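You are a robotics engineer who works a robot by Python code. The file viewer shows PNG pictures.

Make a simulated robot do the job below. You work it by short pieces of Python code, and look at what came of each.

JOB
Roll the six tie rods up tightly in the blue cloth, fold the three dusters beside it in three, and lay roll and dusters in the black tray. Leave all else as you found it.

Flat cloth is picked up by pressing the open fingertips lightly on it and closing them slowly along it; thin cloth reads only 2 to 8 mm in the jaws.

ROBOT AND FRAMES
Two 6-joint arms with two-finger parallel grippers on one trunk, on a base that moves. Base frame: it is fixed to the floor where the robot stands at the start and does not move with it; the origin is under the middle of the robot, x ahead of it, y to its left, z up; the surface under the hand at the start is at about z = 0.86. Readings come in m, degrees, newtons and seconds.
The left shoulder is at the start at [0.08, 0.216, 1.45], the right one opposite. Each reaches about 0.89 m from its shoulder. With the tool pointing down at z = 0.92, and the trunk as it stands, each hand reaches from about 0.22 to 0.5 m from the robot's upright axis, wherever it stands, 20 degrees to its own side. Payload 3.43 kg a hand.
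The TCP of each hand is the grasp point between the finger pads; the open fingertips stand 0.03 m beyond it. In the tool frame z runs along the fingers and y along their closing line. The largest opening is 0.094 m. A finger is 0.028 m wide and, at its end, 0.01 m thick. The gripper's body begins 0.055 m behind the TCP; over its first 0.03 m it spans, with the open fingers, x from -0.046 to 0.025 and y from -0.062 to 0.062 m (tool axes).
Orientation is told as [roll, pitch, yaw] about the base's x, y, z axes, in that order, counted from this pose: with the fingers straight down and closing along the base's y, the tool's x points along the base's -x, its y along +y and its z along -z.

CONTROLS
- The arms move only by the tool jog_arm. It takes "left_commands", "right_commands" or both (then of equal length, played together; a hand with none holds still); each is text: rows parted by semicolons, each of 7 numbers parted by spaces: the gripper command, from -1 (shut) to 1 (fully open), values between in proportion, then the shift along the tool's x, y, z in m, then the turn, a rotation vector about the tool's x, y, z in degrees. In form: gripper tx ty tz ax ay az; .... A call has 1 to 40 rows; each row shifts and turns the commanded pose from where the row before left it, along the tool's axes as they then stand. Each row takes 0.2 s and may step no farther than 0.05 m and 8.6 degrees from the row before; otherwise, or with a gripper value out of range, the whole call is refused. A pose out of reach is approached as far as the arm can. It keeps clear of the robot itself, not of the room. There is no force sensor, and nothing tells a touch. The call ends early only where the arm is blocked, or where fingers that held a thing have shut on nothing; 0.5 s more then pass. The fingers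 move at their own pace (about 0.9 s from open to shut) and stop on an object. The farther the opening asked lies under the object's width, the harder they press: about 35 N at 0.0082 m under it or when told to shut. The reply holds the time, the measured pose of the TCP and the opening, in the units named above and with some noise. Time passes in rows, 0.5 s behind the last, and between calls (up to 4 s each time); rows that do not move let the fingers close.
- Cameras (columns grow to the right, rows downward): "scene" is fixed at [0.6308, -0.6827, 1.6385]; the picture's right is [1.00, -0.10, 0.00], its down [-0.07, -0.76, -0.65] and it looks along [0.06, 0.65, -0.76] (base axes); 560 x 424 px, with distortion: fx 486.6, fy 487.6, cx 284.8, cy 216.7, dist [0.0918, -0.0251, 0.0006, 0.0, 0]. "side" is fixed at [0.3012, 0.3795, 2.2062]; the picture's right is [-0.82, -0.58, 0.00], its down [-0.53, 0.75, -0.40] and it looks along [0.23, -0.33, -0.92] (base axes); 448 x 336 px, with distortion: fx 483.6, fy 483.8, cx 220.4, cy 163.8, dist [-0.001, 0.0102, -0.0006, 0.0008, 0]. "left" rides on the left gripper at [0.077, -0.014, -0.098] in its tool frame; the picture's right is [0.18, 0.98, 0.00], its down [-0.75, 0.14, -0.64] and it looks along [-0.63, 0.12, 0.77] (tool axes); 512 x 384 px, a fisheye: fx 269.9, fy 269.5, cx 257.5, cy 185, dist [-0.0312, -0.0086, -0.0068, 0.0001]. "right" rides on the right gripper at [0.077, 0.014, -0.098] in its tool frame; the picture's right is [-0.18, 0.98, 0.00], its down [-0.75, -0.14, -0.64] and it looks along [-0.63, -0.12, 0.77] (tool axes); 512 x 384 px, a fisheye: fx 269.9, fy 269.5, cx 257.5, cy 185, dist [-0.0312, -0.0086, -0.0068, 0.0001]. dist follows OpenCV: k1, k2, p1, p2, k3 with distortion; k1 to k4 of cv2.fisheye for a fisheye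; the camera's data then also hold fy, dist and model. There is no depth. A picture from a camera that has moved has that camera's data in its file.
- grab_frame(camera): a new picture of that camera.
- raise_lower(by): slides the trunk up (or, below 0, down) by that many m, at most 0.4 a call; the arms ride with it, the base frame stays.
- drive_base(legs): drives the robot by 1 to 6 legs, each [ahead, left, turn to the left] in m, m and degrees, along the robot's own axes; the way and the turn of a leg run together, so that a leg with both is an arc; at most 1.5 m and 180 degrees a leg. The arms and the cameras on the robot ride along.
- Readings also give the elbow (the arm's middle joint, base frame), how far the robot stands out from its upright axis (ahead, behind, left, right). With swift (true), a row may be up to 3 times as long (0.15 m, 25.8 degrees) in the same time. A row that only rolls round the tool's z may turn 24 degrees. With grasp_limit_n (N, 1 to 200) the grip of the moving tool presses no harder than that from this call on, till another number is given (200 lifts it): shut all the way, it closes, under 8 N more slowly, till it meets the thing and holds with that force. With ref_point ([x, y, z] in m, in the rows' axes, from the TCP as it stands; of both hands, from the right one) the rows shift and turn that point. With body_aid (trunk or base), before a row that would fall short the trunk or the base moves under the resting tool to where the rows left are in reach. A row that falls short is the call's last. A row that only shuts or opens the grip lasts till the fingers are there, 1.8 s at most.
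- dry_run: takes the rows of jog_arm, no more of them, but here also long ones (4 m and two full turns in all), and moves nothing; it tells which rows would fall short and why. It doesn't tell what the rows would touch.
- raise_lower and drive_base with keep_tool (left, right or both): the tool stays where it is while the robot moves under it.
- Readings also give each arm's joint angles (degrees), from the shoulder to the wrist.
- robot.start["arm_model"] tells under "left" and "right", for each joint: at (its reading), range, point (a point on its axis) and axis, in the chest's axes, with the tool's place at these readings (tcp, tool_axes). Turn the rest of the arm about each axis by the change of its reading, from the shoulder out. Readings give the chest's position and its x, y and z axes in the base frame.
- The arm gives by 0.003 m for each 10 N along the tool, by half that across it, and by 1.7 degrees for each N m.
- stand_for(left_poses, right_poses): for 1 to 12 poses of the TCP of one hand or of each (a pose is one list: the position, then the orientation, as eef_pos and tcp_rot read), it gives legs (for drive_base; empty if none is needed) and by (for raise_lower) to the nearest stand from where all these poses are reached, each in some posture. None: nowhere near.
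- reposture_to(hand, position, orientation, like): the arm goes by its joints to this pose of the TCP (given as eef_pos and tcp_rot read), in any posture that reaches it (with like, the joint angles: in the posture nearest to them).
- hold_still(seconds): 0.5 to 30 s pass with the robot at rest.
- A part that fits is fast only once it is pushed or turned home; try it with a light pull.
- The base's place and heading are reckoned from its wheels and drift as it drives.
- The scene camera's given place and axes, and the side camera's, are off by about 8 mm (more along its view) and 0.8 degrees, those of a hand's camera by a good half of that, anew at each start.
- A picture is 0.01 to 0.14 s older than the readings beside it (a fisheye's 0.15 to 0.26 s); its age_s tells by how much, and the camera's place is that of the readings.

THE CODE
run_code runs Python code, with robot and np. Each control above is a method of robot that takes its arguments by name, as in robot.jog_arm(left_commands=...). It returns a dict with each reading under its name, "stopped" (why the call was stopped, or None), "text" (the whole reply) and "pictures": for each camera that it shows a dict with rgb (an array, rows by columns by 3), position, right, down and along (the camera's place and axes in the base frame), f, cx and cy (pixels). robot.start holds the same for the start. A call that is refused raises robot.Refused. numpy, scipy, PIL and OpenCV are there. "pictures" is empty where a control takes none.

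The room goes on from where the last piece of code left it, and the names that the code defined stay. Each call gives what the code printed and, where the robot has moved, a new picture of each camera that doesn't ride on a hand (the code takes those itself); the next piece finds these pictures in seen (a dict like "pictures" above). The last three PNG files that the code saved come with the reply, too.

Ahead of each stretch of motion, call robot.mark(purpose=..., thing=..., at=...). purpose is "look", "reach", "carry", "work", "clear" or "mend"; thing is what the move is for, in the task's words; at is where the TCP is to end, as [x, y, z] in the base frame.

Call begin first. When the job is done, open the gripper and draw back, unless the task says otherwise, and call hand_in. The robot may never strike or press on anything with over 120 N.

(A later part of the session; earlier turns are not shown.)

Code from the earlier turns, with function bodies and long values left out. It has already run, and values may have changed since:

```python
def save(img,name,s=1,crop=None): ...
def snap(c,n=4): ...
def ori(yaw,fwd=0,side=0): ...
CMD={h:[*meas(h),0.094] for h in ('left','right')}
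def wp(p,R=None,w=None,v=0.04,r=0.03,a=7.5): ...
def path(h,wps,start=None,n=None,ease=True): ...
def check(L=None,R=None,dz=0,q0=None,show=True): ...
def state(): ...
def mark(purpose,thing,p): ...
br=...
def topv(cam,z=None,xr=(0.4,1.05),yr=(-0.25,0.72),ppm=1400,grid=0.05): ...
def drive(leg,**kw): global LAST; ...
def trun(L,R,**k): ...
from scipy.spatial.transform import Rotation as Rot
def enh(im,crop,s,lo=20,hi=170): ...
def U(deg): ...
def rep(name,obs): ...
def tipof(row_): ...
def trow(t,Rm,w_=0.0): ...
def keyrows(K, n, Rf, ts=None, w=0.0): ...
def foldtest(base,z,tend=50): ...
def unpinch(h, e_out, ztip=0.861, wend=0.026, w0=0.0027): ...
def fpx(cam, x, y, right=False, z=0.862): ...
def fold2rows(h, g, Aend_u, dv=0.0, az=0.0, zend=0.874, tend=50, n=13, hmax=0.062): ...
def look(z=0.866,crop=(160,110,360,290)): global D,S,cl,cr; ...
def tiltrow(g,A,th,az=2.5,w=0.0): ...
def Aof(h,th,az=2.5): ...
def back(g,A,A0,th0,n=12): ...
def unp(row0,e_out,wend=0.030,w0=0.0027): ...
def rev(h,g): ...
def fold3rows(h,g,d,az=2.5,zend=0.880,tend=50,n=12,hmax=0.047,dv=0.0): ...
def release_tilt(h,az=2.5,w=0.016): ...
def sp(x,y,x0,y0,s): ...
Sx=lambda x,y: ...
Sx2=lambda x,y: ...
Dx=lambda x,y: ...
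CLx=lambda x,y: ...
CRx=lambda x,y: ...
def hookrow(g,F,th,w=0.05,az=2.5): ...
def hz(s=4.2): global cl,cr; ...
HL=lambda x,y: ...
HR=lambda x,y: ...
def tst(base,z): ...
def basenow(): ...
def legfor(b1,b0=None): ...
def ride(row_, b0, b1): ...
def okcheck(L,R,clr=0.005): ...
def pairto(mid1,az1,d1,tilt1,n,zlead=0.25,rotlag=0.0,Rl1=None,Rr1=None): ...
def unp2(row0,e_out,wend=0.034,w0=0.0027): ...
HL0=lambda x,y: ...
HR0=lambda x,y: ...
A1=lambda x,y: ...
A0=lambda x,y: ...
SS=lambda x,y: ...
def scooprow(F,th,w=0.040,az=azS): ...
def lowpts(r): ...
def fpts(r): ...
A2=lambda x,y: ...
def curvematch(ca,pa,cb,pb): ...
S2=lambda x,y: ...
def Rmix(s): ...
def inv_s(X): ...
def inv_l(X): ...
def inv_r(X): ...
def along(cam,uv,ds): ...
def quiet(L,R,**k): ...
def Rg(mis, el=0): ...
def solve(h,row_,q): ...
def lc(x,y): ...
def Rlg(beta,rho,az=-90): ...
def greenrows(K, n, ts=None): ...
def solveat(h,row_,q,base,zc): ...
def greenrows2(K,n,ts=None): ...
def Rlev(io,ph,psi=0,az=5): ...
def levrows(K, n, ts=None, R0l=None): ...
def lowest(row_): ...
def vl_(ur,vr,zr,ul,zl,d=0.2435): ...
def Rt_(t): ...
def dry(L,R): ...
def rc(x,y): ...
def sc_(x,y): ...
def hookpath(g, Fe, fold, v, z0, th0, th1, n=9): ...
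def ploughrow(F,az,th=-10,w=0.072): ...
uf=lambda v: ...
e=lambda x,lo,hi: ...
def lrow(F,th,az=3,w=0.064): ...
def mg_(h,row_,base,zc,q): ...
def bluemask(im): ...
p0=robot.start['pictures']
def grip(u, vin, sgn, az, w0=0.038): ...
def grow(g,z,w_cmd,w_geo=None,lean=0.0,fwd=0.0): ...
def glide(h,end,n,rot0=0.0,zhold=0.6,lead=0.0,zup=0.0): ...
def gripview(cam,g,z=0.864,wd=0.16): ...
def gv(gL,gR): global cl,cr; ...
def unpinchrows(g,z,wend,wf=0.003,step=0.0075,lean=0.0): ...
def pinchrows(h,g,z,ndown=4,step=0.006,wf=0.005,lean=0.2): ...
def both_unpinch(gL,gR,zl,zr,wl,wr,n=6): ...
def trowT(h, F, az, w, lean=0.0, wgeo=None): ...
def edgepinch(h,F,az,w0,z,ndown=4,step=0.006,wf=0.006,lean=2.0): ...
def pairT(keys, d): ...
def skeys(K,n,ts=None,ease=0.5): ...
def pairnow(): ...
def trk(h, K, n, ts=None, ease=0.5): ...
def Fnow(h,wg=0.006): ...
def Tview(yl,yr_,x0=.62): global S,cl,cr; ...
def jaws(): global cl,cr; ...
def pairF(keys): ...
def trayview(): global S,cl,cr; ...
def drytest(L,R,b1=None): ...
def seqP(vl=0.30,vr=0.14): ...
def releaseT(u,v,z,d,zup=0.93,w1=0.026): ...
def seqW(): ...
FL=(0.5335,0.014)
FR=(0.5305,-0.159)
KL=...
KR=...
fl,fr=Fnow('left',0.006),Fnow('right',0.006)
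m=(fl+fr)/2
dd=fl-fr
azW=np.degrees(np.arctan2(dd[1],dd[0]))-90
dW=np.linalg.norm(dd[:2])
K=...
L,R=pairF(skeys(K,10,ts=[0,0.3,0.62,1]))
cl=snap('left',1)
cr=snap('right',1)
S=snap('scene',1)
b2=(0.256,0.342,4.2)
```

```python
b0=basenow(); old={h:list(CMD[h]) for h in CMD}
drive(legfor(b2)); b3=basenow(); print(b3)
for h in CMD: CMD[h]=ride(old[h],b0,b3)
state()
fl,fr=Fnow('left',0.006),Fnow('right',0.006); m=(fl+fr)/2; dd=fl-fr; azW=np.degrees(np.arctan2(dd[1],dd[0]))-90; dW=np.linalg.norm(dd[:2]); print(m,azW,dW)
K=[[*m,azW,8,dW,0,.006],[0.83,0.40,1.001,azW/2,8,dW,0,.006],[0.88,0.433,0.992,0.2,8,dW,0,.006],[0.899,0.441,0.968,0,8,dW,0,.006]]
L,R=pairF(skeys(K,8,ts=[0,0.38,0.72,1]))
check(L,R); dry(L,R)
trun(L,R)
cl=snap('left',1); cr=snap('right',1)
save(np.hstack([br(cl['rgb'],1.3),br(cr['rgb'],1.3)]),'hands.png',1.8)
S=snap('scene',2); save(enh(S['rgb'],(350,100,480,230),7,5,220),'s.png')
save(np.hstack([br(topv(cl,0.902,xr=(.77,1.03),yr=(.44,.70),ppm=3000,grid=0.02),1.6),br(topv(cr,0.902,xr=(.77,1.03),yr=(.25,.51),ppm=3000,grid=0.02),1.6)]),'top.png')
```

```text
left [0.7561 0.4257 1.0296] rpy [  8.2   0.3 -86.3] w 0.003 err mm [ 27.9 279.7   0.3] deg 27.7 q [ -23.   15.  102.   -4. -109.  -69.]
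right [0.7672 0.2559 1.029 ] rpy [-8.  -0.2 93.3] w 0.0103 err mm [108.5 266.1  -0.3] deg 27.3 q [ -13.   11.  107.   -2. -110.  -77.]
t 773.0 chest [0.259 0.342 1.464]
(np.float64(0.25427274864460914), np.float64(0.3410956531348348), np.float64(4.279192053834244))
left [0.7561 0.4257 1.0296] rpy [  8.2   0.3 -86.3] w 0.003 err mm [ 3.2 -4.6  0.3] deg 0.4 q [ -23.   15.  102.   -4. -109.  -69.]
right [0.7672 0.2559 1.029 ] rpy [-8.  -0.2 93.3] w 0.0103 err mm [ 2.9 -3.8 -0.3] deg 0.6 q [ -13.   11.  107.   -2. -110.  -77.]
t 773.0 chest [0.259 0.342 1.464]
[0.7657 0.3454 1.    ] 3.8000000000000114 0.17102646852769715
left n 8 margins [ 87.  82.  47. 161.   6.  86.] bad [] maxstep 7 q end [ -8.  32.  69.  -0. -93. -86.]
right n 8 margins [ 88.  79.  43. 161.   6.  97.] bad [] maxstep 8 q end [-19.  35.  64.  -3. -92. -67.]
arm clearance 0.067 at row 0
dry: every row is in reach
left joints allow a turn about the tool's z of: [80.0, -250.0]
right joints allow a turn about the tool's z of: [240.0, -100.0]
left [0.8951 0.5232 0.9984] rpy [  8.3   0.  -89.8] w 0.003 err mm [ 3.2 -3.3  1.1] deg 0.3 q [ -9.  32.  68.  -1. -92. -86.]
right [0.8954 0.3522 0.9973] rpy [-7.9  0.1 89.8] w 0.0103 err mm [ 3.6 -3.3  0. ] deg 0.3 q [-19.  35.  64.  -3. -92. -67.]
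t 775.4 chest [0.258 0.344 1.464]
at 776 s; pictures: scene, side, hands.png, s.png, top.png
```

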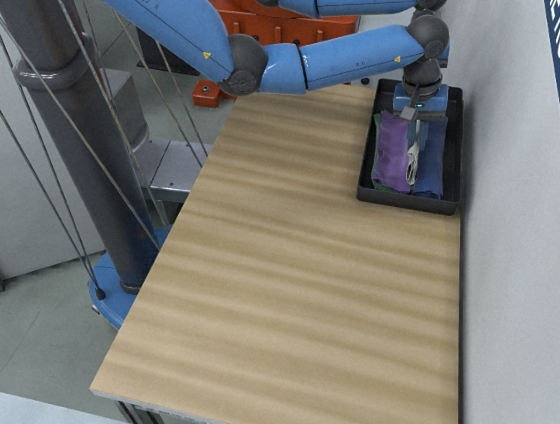

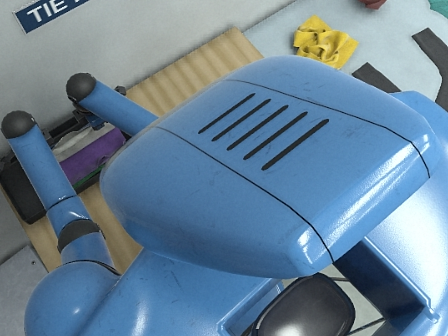

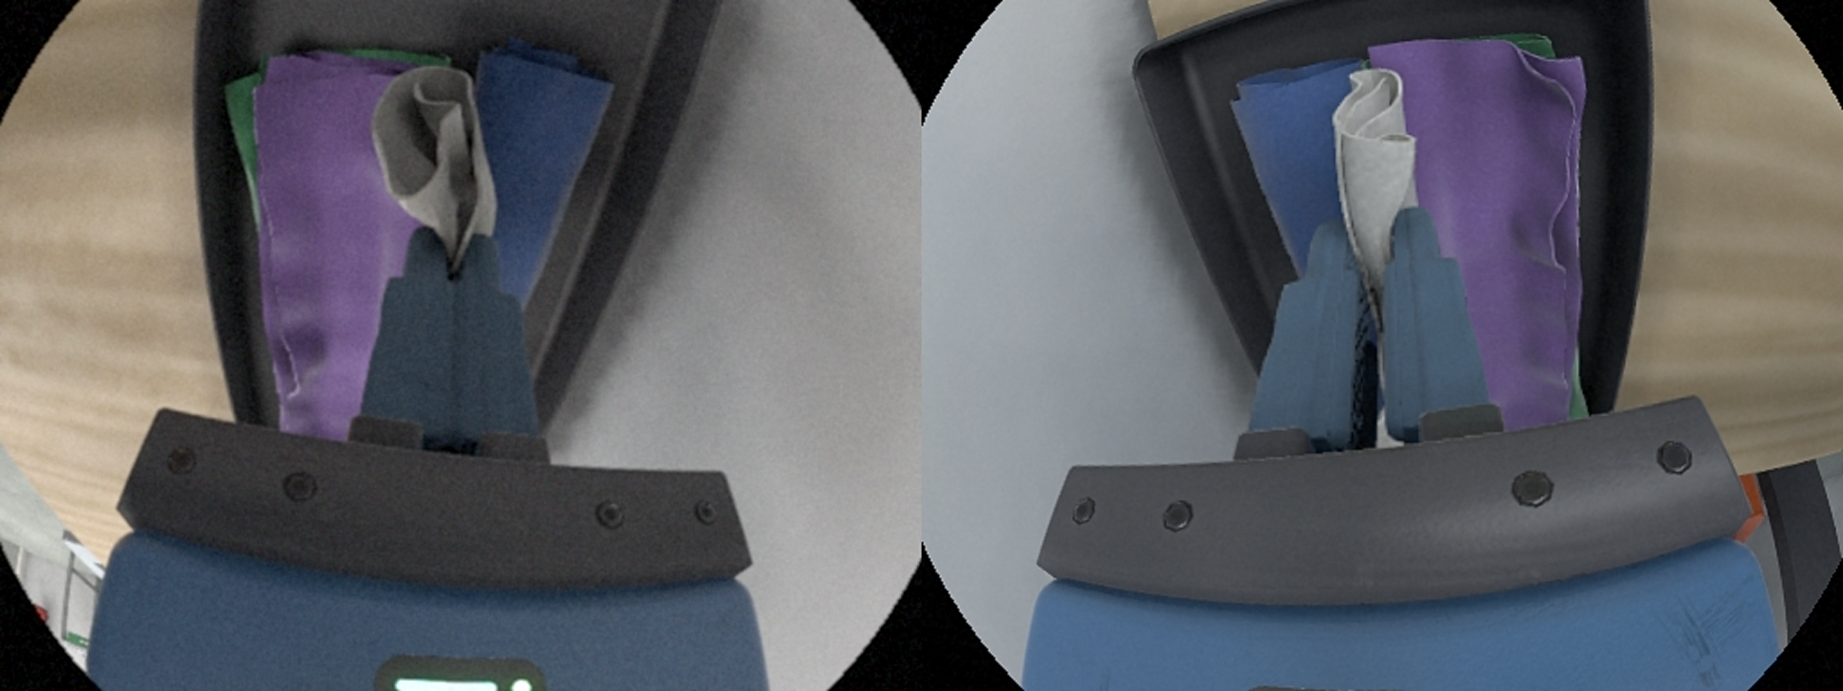

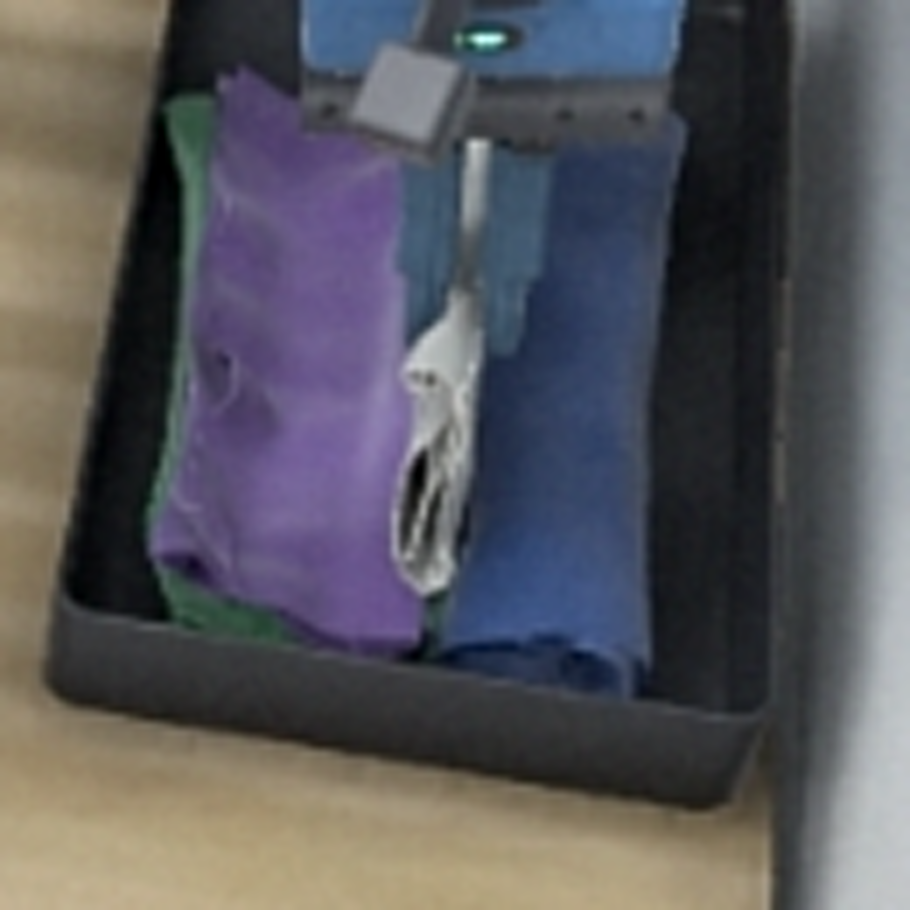

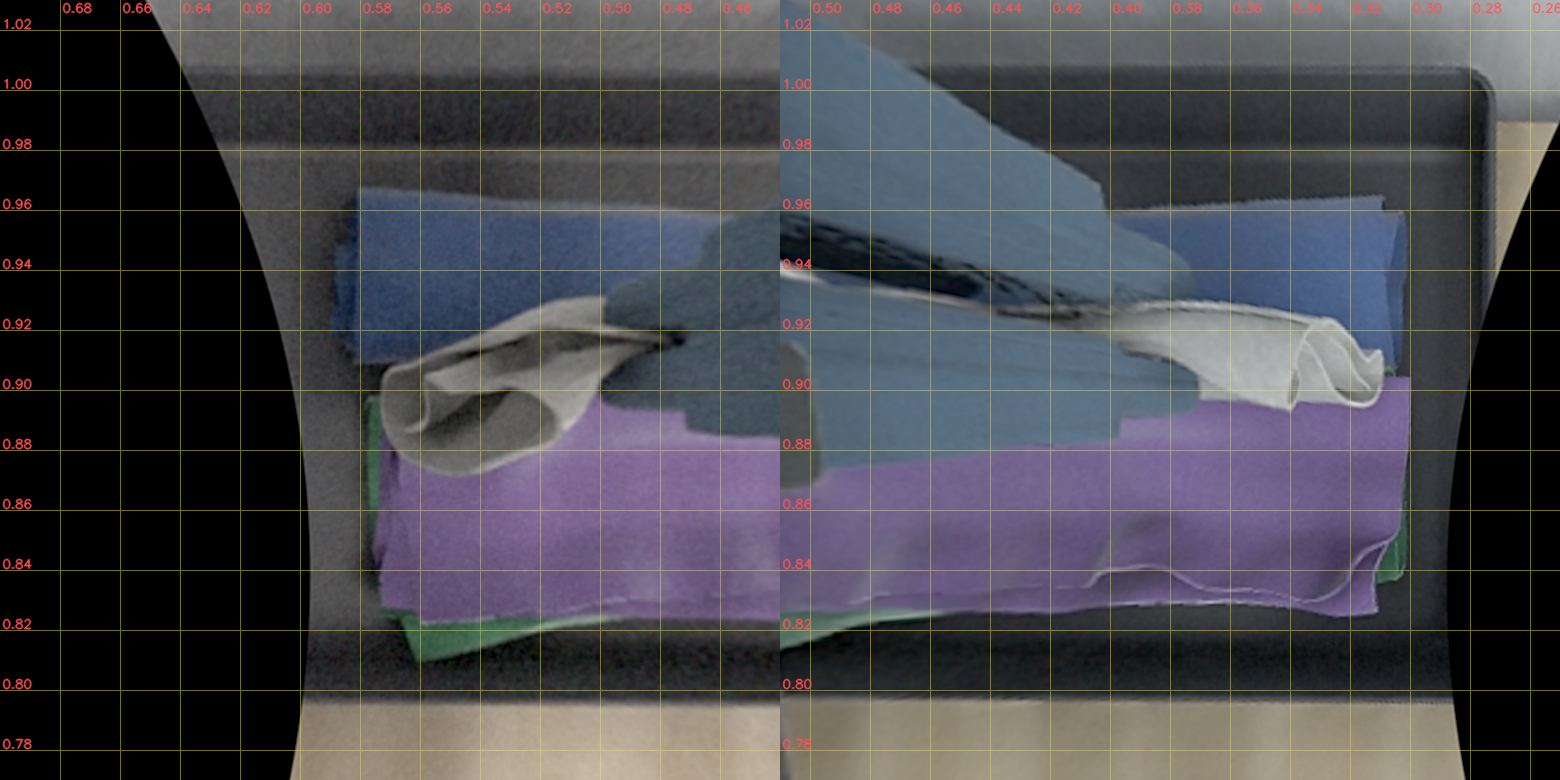

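```python
K2=[[0.899,0.441,0.968,0,8,dW,0,.006],[0.903,0.441,0.946,0,8,dW,0,.006],[0.892,0.441,0.931,0,6,dW,0,.006],[0.867,0.441,0.914,0,3,dW+0.001,0,.006],[0.847,0.441,0.892,0,0,dW+0.002,0,.006]]
L,R=pairF(skeys(K2,10)); dry(L,R)
mark('carry','white duster',R[-1][0])
trun(L,R)
cl=snap('left',1); cr=snap('right',1)
save(np.hstack([br(cl['rgb'],1.3),br(cr['rgb'],1.3)]),'hands.png',1.8)
S=snap('scene',2); save(enh(S['rgb'],(350,100,480,230),7,5,220),'s.png')
```

```text
dry: every row is in reach
left joints allow a turn about the tool's z of: [80.0, -250.0]
right joints allow a turn about the tool's z of: [230.0, -100.0]
left [0.8479 0.5242 0.9231] rpy [  0.4   0.2 -90. ] w 0.003 err mm [ 3.9 -3.3  1.1] deg 0.4 q [ -9.  29.  61.  -0. -90. -86.]
right [0.8472 0.351  0.9225] rpy [-0.1 -0.3 89.6] w 0.0103 err mm [ 3.2 -3.5  0.5] deg 0.5 q [-19.  32.  56.   0. -88. -66.]
t 778.0 chest [0.258 0.344 1.464]
at 778 s; pictures: scene, side, hands.png, s.png
```

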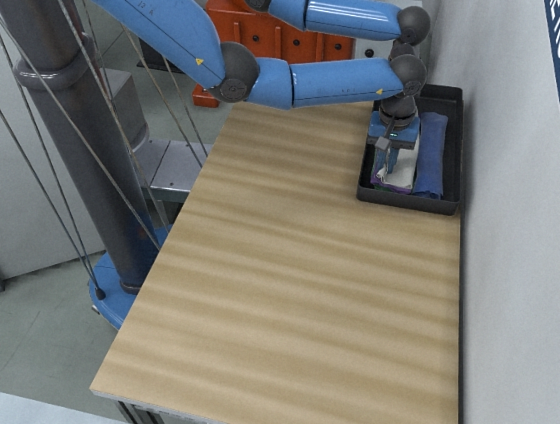

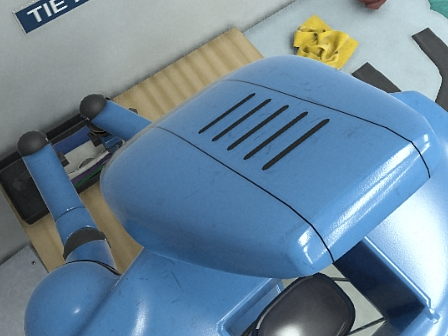

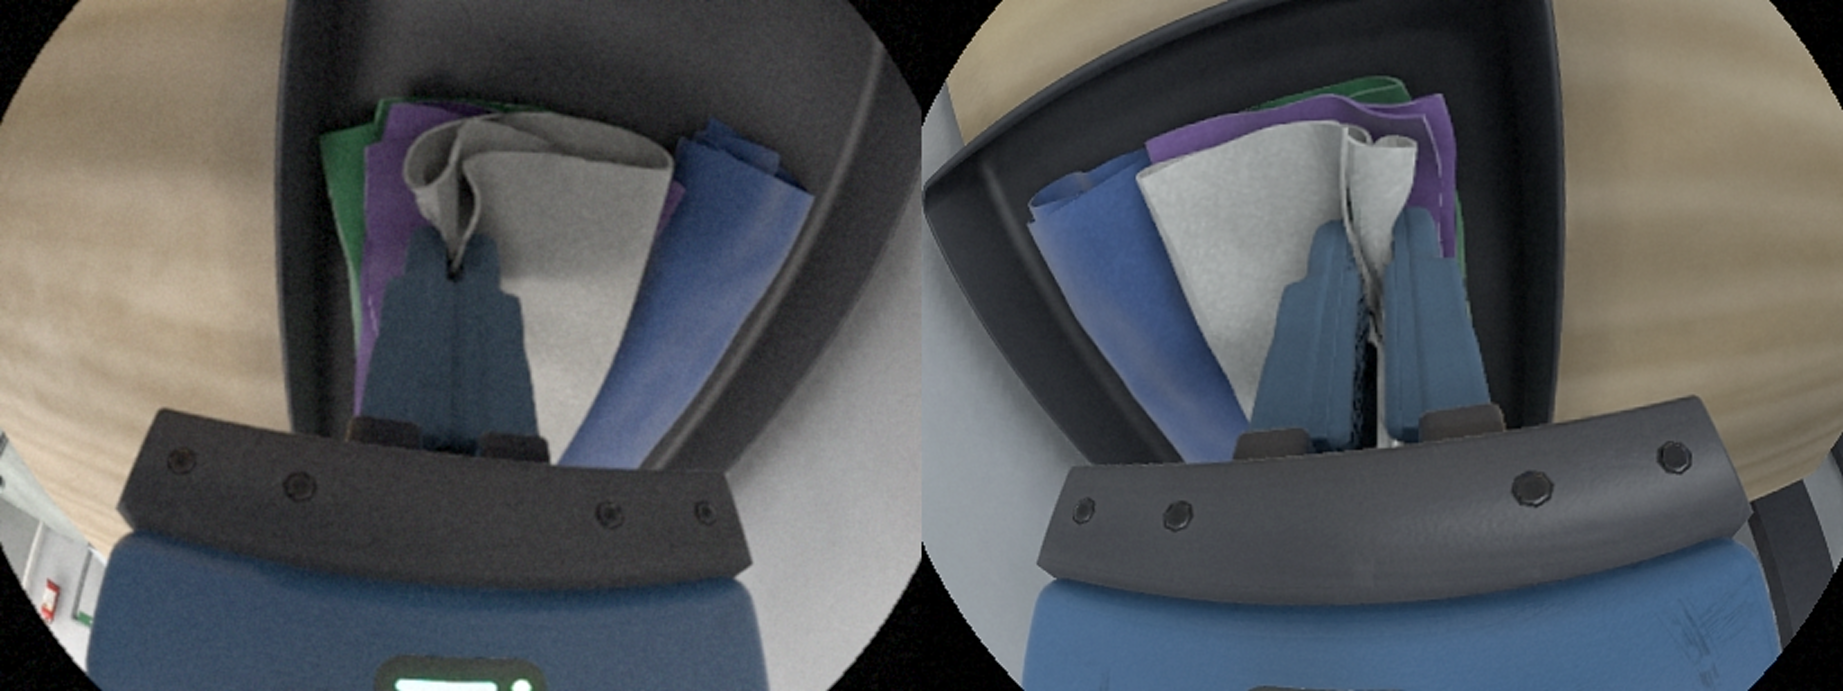

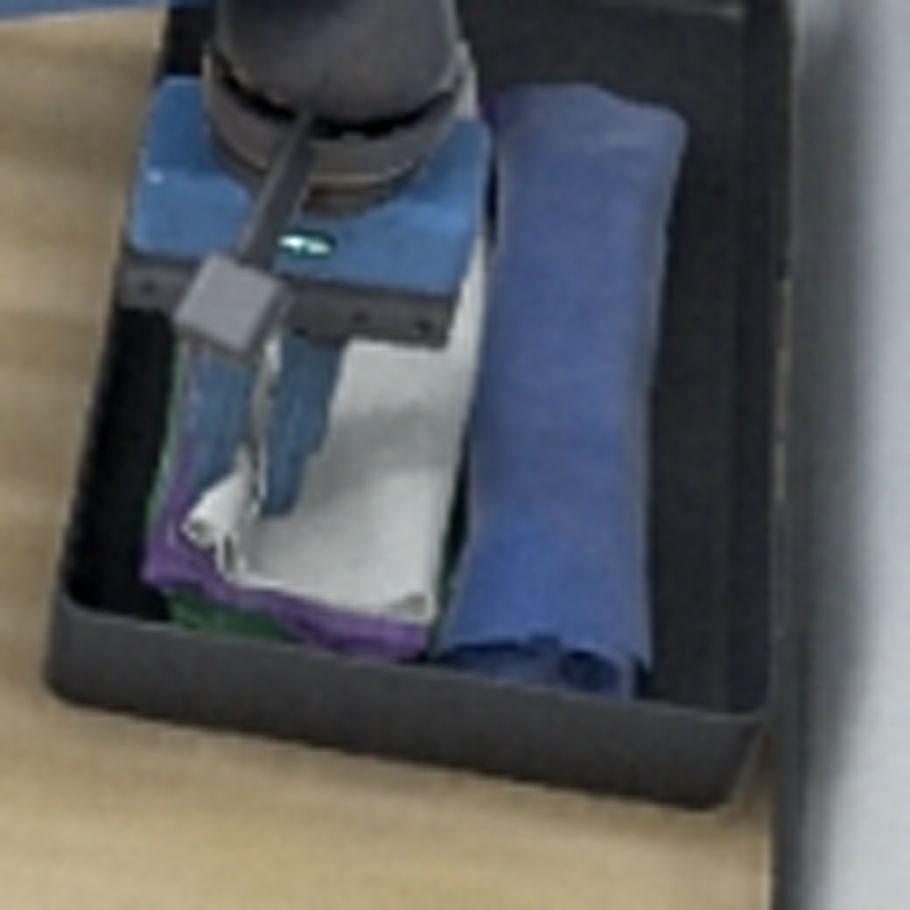

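```python
u,v,z,d,w1=0.847,0.441,0.892,dW+0.002,0.030
K=[[u,v,z,0,0,d,0.017,0.006],[u,v,z+0.001,0,0,d,w1,0.014],[u-0.001,v,z+0.002,0,0,d,w1,w1-0.003],[u-0.002,v,z+0.008,0,0,d,w1+0.004,w1],[u-0.004,v,z+0.017,0,0,d,0.042,w1+0.002],[u-0.006,v,z+0.029,0,0,d,0.05,0.04],[u-0.009,v,z+0.044,0,0,d,0.058,0.048],[u-0.012,v,z+0.056,0,0,d,0.064,0.056]]
L,R=pairF(K); dry(L,R)
mark('clear','white duster',R[-1][0])
trun(L,R)
cl=snap('left',2); cr=snap('right',2); S=snap('scene',3)
save(np.hstack([br(cl['rgb'],1.25),br(cr['rgb'],1.25)]),'hands.png',1.8)
save(enh(S['rgb'],(350,90,480,230),7,5,235),'s.png')
save(np.hstack([br(topv(cl,0.885,xr=(.79,.97),yr=(.44,.62),ppm=4500,grid=0.02),1.2),br(topv(cr,0.885,xr=(.79,.97),yr=(.27,.45),ppm=4500,grid=0.02),1.2)]),'top.png')
```

```text
dry: every row is in reach
left joints allow a turn about the tool's z of: [80.0, -250.0]
right joints allow a turn about the tool's z of: [230.0, -100.0]
left [0.8096 0.5242 0.9794] rpy [  0.4   0.1 -90. ] w 0.0642 err mm [ 2.6 -3.4  1.4] deg 0.4 q [  -9.   22.   82.   -0. -104.  -85.]
right [0.81   0.3515 0.9788] rpy [-0.1 -0.3 89.6] w 0.0642 err mm [ 3.  -3.   0.8] deg 0.5 q [ -21.   25.   77.    0. -102.  -64.]
t 780.6 chest [0.258 0.344 1.464]
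at 781 s; pictures: scene, side, hands.png, s.png, top.png
```

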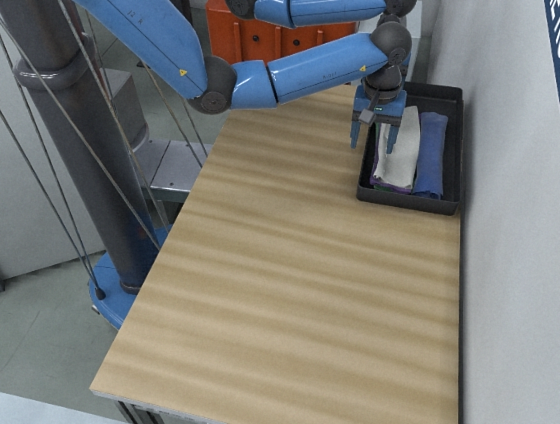

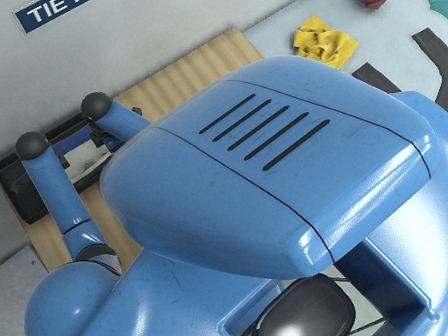

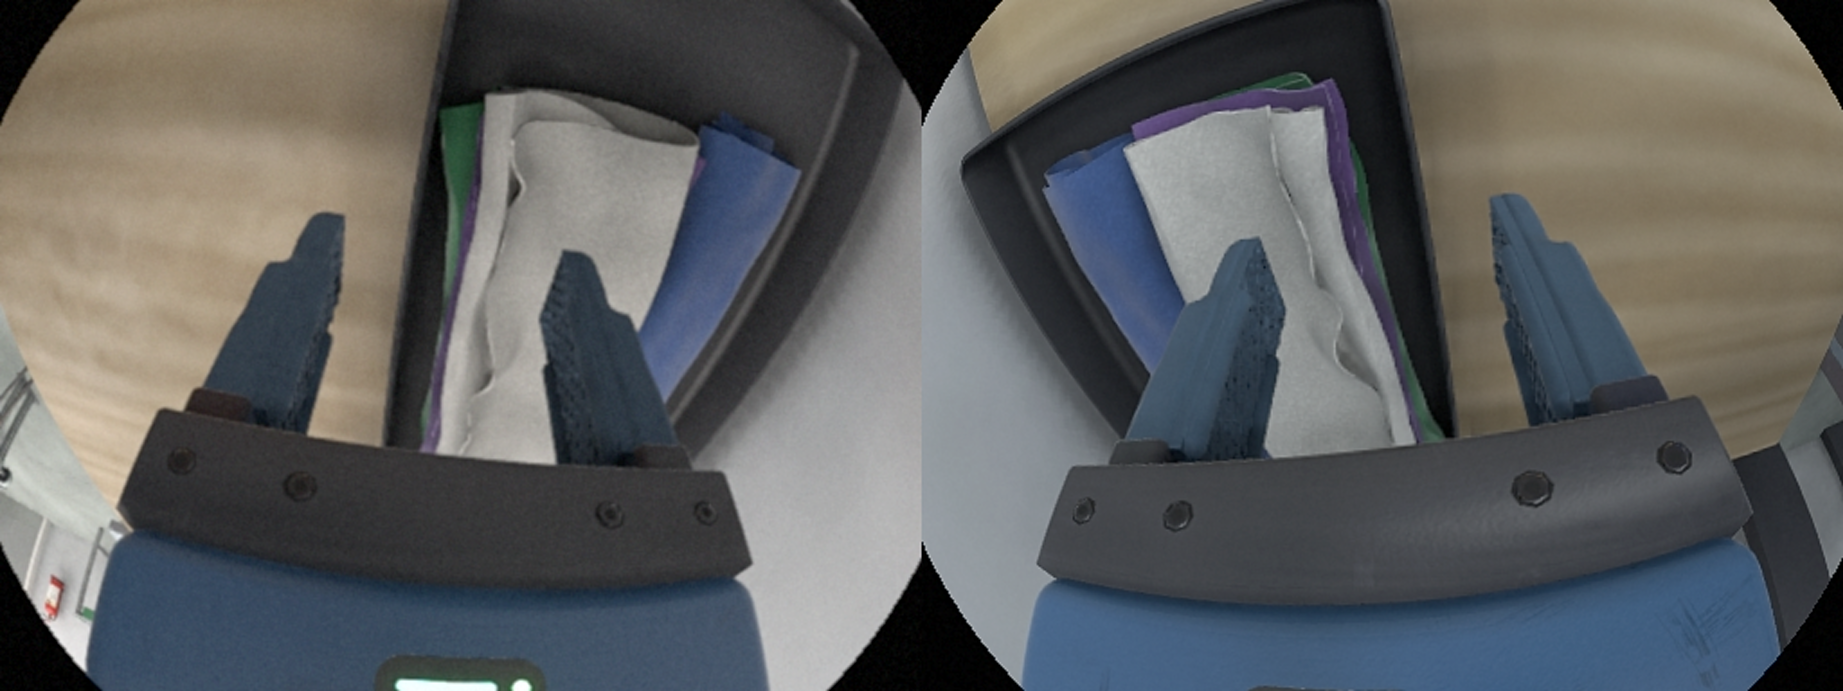

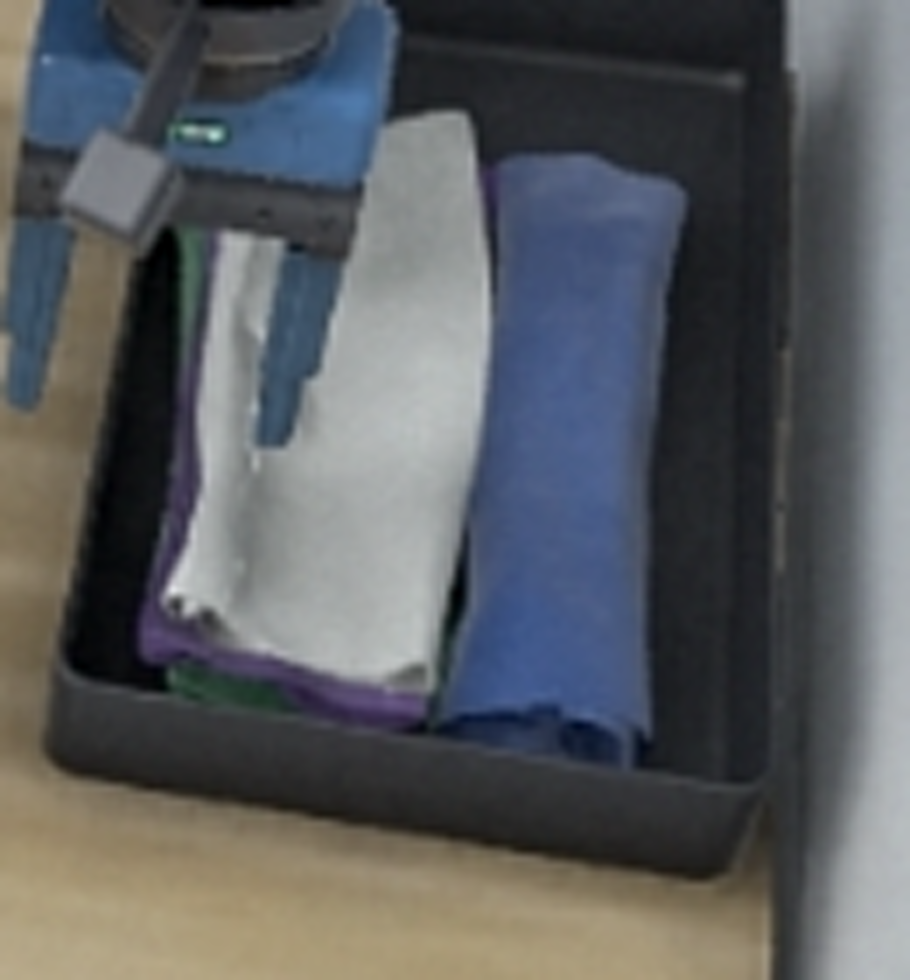

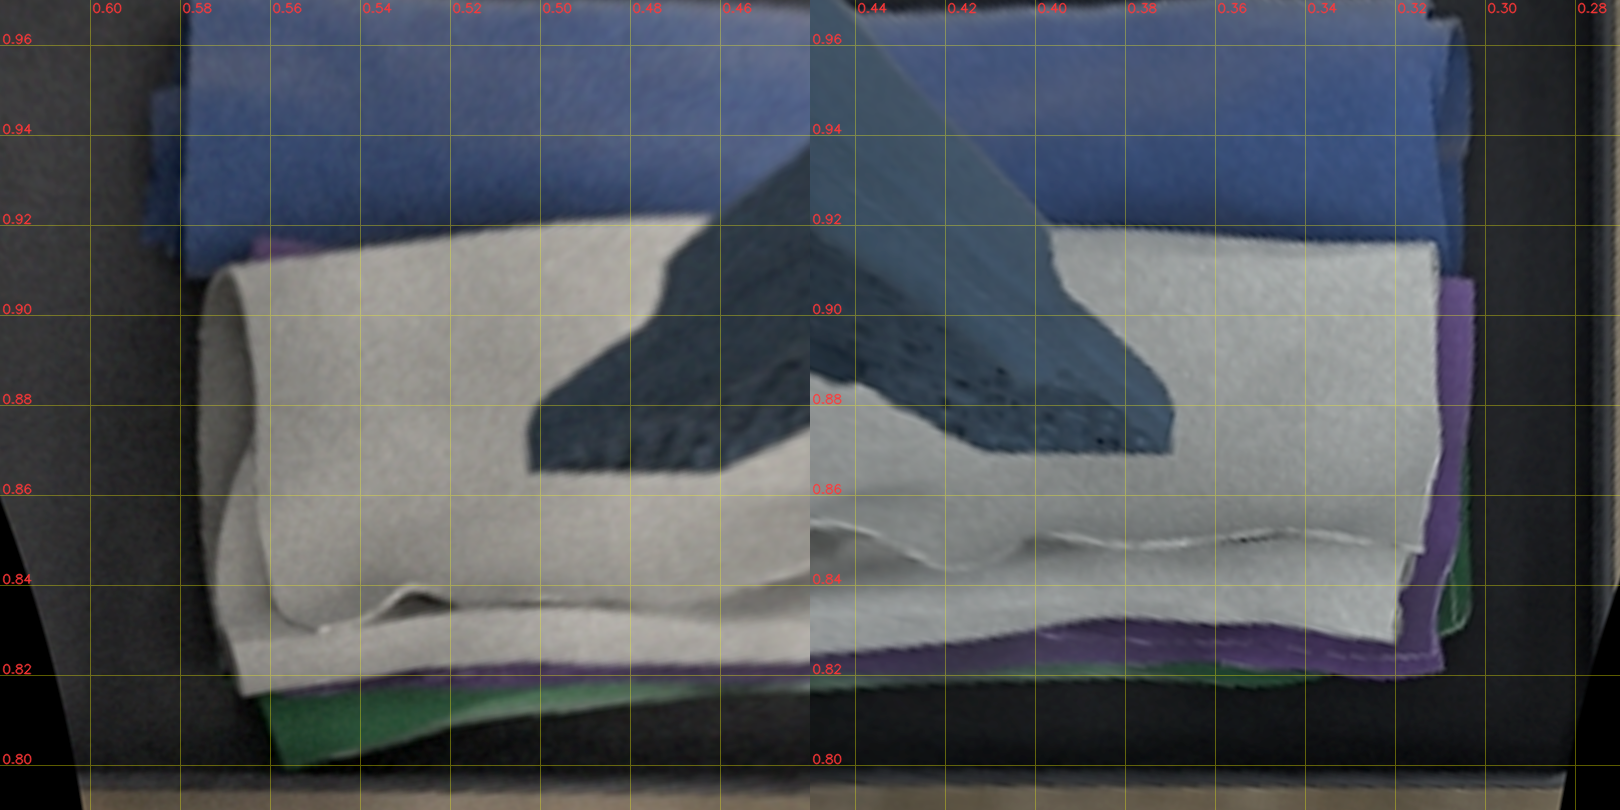

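```python
cl=snap('left',4); cr=snap('right',5); S=snap('scene',10)
save(enh(S['rgb'],(365,150,425,205),16,10,235),'s.png')
save(enh(cr['rgb'],(100,30,300,260),5,20,215),'r.png')
T0=np.array([0.83,0.32,0.89])
rep('white near corner',[(cr,np.array([(1322-921.6)/1.8-0.5,110/1.8-0.5])),(S,sp(165,603,350,90,7))])
rep('white far corner',[(cr,np.array([(1125-921.6)/1.8-0.5,148/1.8-0.5])),(S,sp(430,680,350,90,7))])
rep('flap corner',[(cr,np.array([(1270-921.6)/1.8-0.5,106/1.8-0.5])),(S,sp(222,617,350,90,7))])
```

```text
white near corner [0.826 0.317 0.904] dist 0.015 [array([-1.4,  0.7]), array([-0.5,  0.1])]
white far corner [0.908 0.309 0.898] dist 0.079 [array([-0.5,  0.7]), array([-0.2,  0.2])]
flap corner [0.842 0.311 0.908] dist 0.024 [array([-2.3,  1.4]), array([-0.8,  0.2])]
at 781 s; pictures: s.png, r.png
```

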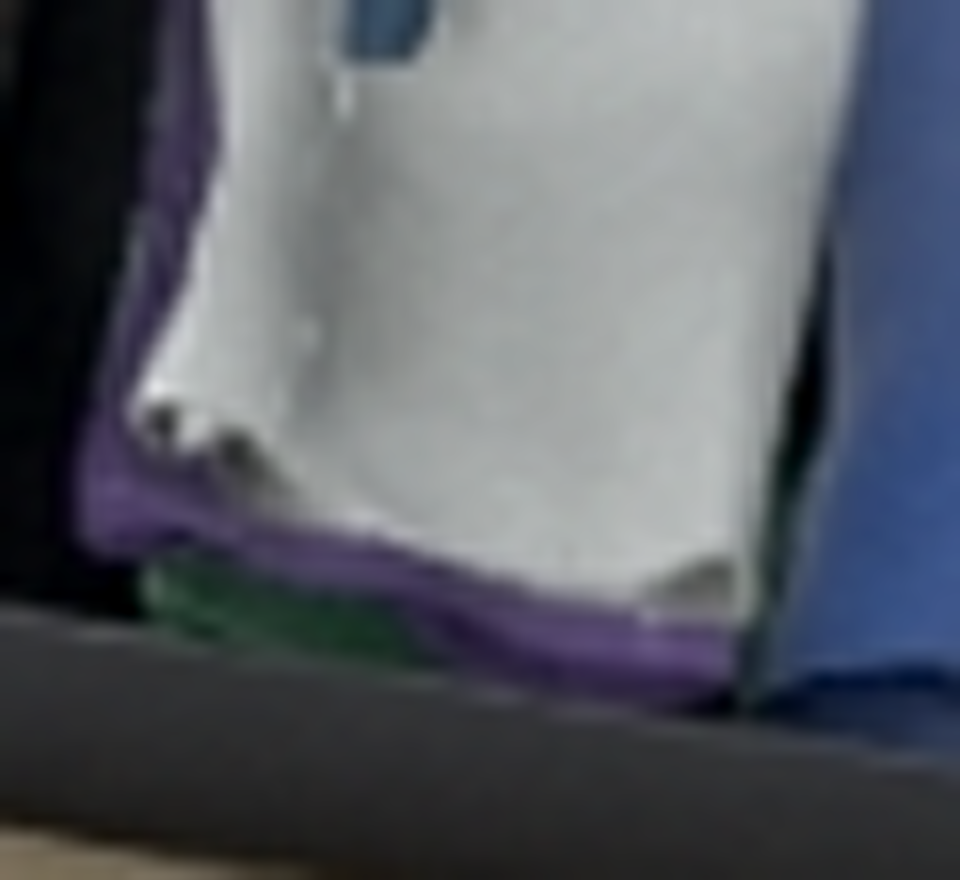

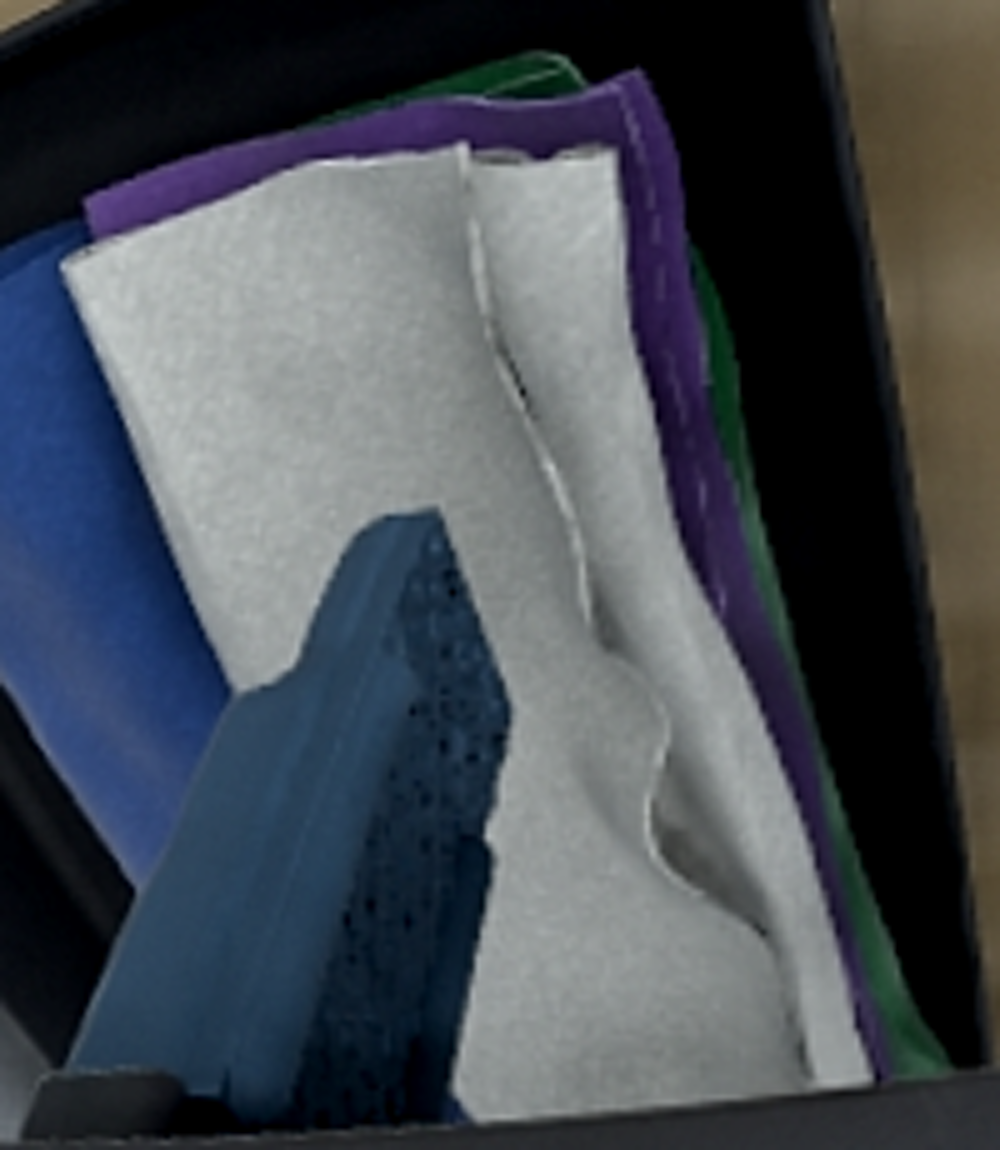

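```python
D=snap('side',6)
save(np.hstack([enh(cr['rgb'],(0,0,320,200),3,0,120),enh(cl['rgb'],(200,0,520,200),3,0,150)[:600]]),'hands.png')
save(enh(S['rgb'],(350,70,480,230),7,0,150),'s.png')
```

```text
at 781 s; pictures: hands.png, s.png
```

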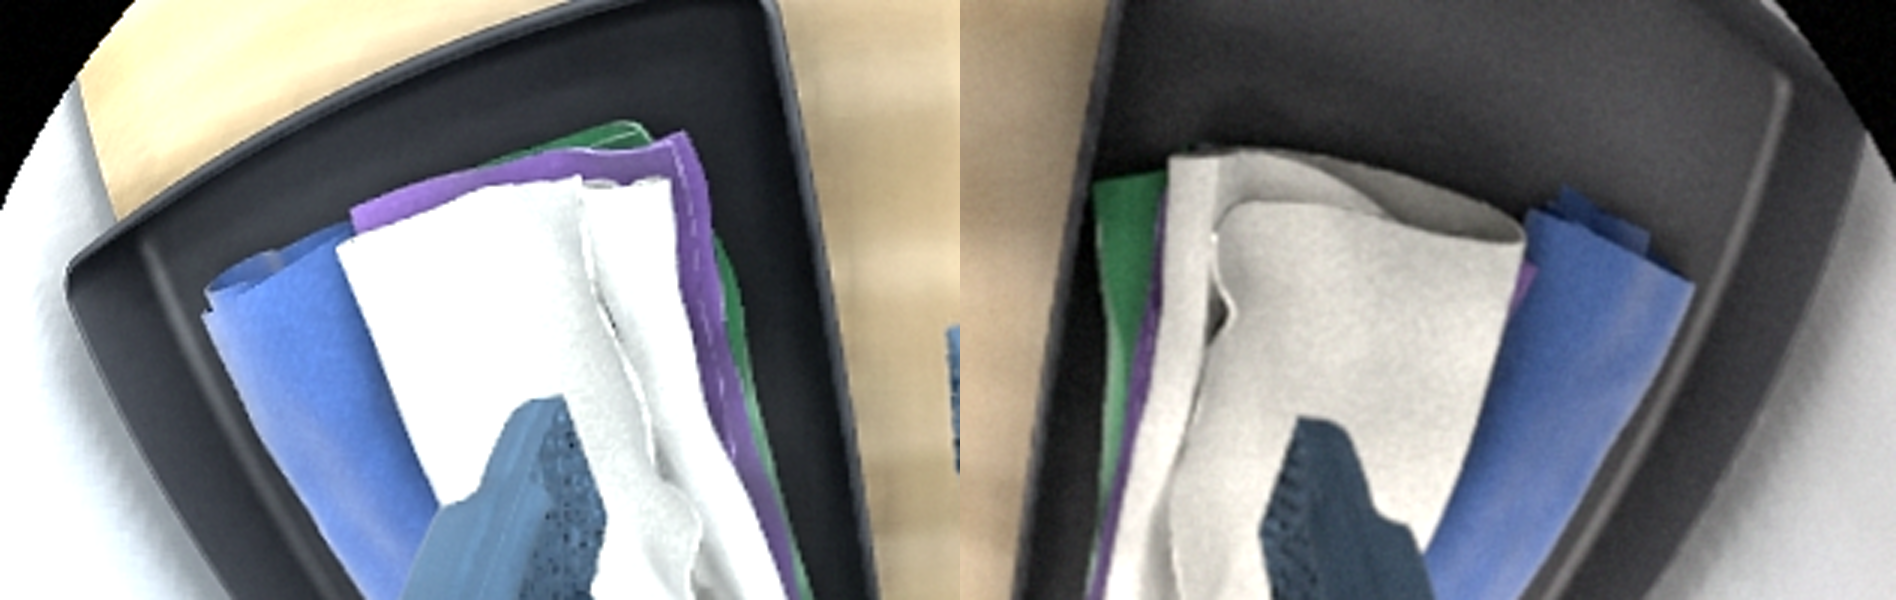

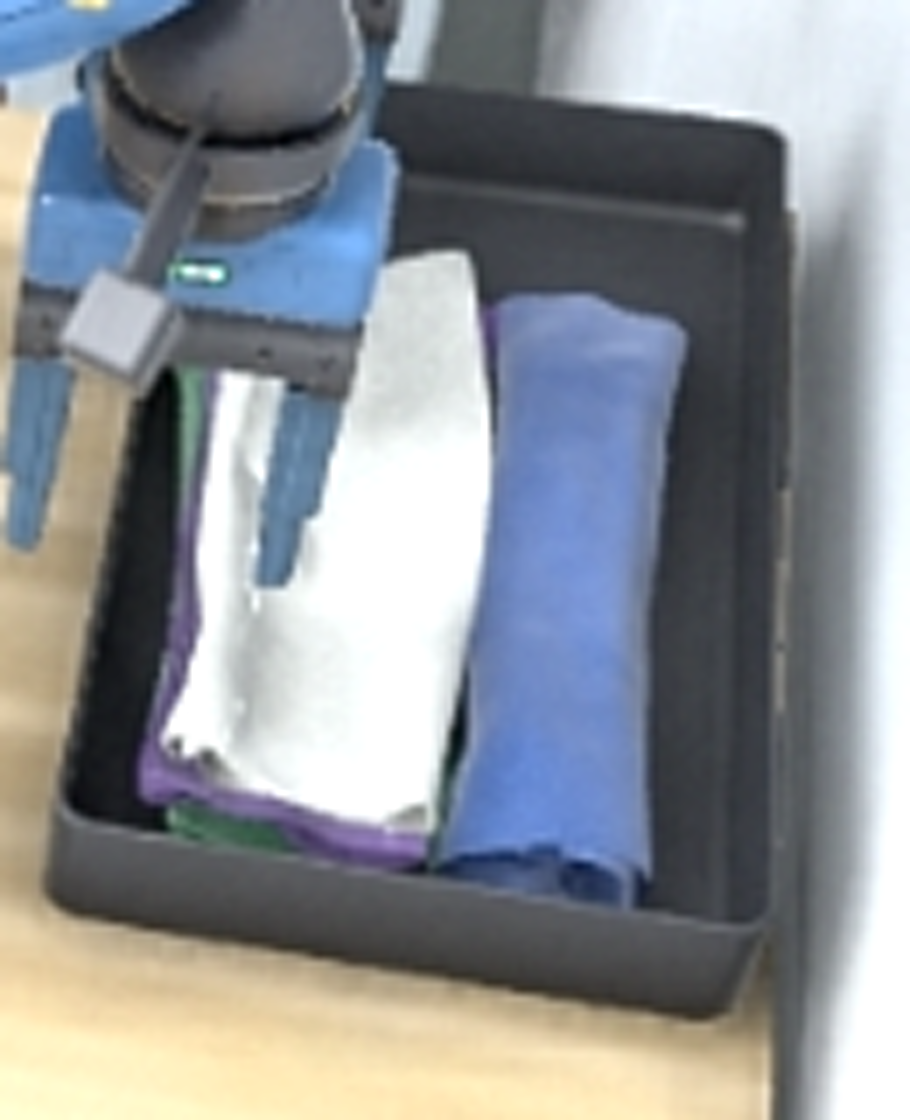

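```python
T0=np.array([1.0,0.28,0.9])
rep('rim far right',[(cr,sp(70,272,0,0,3)),(S,sp(762,922,350,70,7))])
rep('white far left',[(cl,sp(1522-960,232,200,0,3)),(S,sp(468,256,350,70,7))])
rep('purple far left',[(cl,sp(1535-960,266,200,0,3)),(S,sp(497,307,350,70,7))])
rep('purple far right',[(cr,sp(351,208,0,0,3)),(S,sp(428,850,350,70,7))])
rep('purple near right',[(cr,sp(684,131,0,0,3)),(S,sp(142,795,350,70,7))])
rep('white far right',[(cr,sp(337,247,0,0,3)),(S,sp(429,815,350,70,7))])
rep('roll far left',[(cl,sp(1693-960,285,200,0,3)),(S,sp(686,335,350,70,7))])
```

```text
rim far right [1.    0.277 0.908] dist 0.008 [array([-1.7,  3.4]), array([-1.2,  1.2])]
white far left [0.898 0.575 0.906] dist 0.313 [array([1. , 0.2]), array([-0.3,  0.2])]
purple far left [0.911 0.566 0.894] dist 0.299 [array([0.3, 0.1]), array([-0.1,  0.1])]
purple far right [0.907 0.303 0.89 ] dist 0.096 [array([-2.3,  2.6]), array([-1.1,  0.6])]
purple near right [0.822 0.309 0.889] dist 0.181 [array([-1.4,  0.5]), array([-0.5,  0. ])]
white far right [0.907 0.309 0.9  ] dist 0.098 [array([-0.6,  0.8]), array([-0.3,  0.2])]
roll far left [0.976 0.578 0.883] dist 0.299 [array([1.1, 0.2]), array([-0.4,  0.3])]
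at 781 s; pictures: none, as the robot has not moved
```

```python
aL=trow([0.62,0.53,0.972],Rot.from_rotvec(-np.radians(8)*U(90)).as_matrix()@ori(-88),0.094)
aR=trow([0.62,0.26,0.972],Rot.from_rotvec(-np.radians(8)*U(90)).as_matrix()@ori(88),0.094)
L=path('left',[wp(aL[0],aL[1],0.094,v=0.035)],n=8); R=path('right',[wp(aR[0],aR[1],0.094,v=0.035)],n=8)
check(L,R); dry(L,R)
mark('clear','tray',aR[0])
trun(L,R)
S=snap('scene',8); D=snap('side',6); cl=snap('left',2); cr=snap('right',2)
save(enh(S['rgb'],(350,70,480,230),7,5,225),'s.png')
save(np.hstack([br(p0['scene']['rgb'],1.1) if isinstance(p0,dict) else br(robot.start['pictures']['scene']['rgb'],1.1),br(S['rgb'],1.1)]),'cmp.png',1.6)
save(np.hstack([br(robot.start['pictures']['side']['rgb'],1.1),br(D['rgb'],1.1)]),'cmp2.png',2.0)
```

```text
left n 8 margins [ 95.  55.  20. 163.   6.  87.] bad [] maxstep 8 q end [ -12.  -11.  127.   -1. -107.  -81.]
right n 8 margins [ 83.  54.  20. 160.   6. 108.] bad [] maxstep 9 q end [ -24.  -12.  127.   -4. -108.  -61.]
arm clearance 0.076 at row 0
dry: every row is in reach
left joints allow a turn about the tool's z of: [90.0, -250.0]
right joints allow a turn about the tool's z of: [230.0, -110.0]
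left [0.6191 0.5276 1.0024] rpy [  7.9   0.1 -88.1] w 0.092 err mm [ 3.2 -2.4  0.7] deg 0.4 q [ -12.  -11.  126.   -2. -108.  -80.]
right [0.6181 0.2586 1.0024] rpy [-8.1 -0.5 87.6] w 0.092 err mm [ 2.2 -1.4  0.7] deg 0.5 q [ -23.  -12.  127.   -4. -108.  -61.]
t 782.6 chest [0.258 0.344 1.464]
at 783 s; pictures: scene, side, s.png, cmp.png, cmp2.png
```

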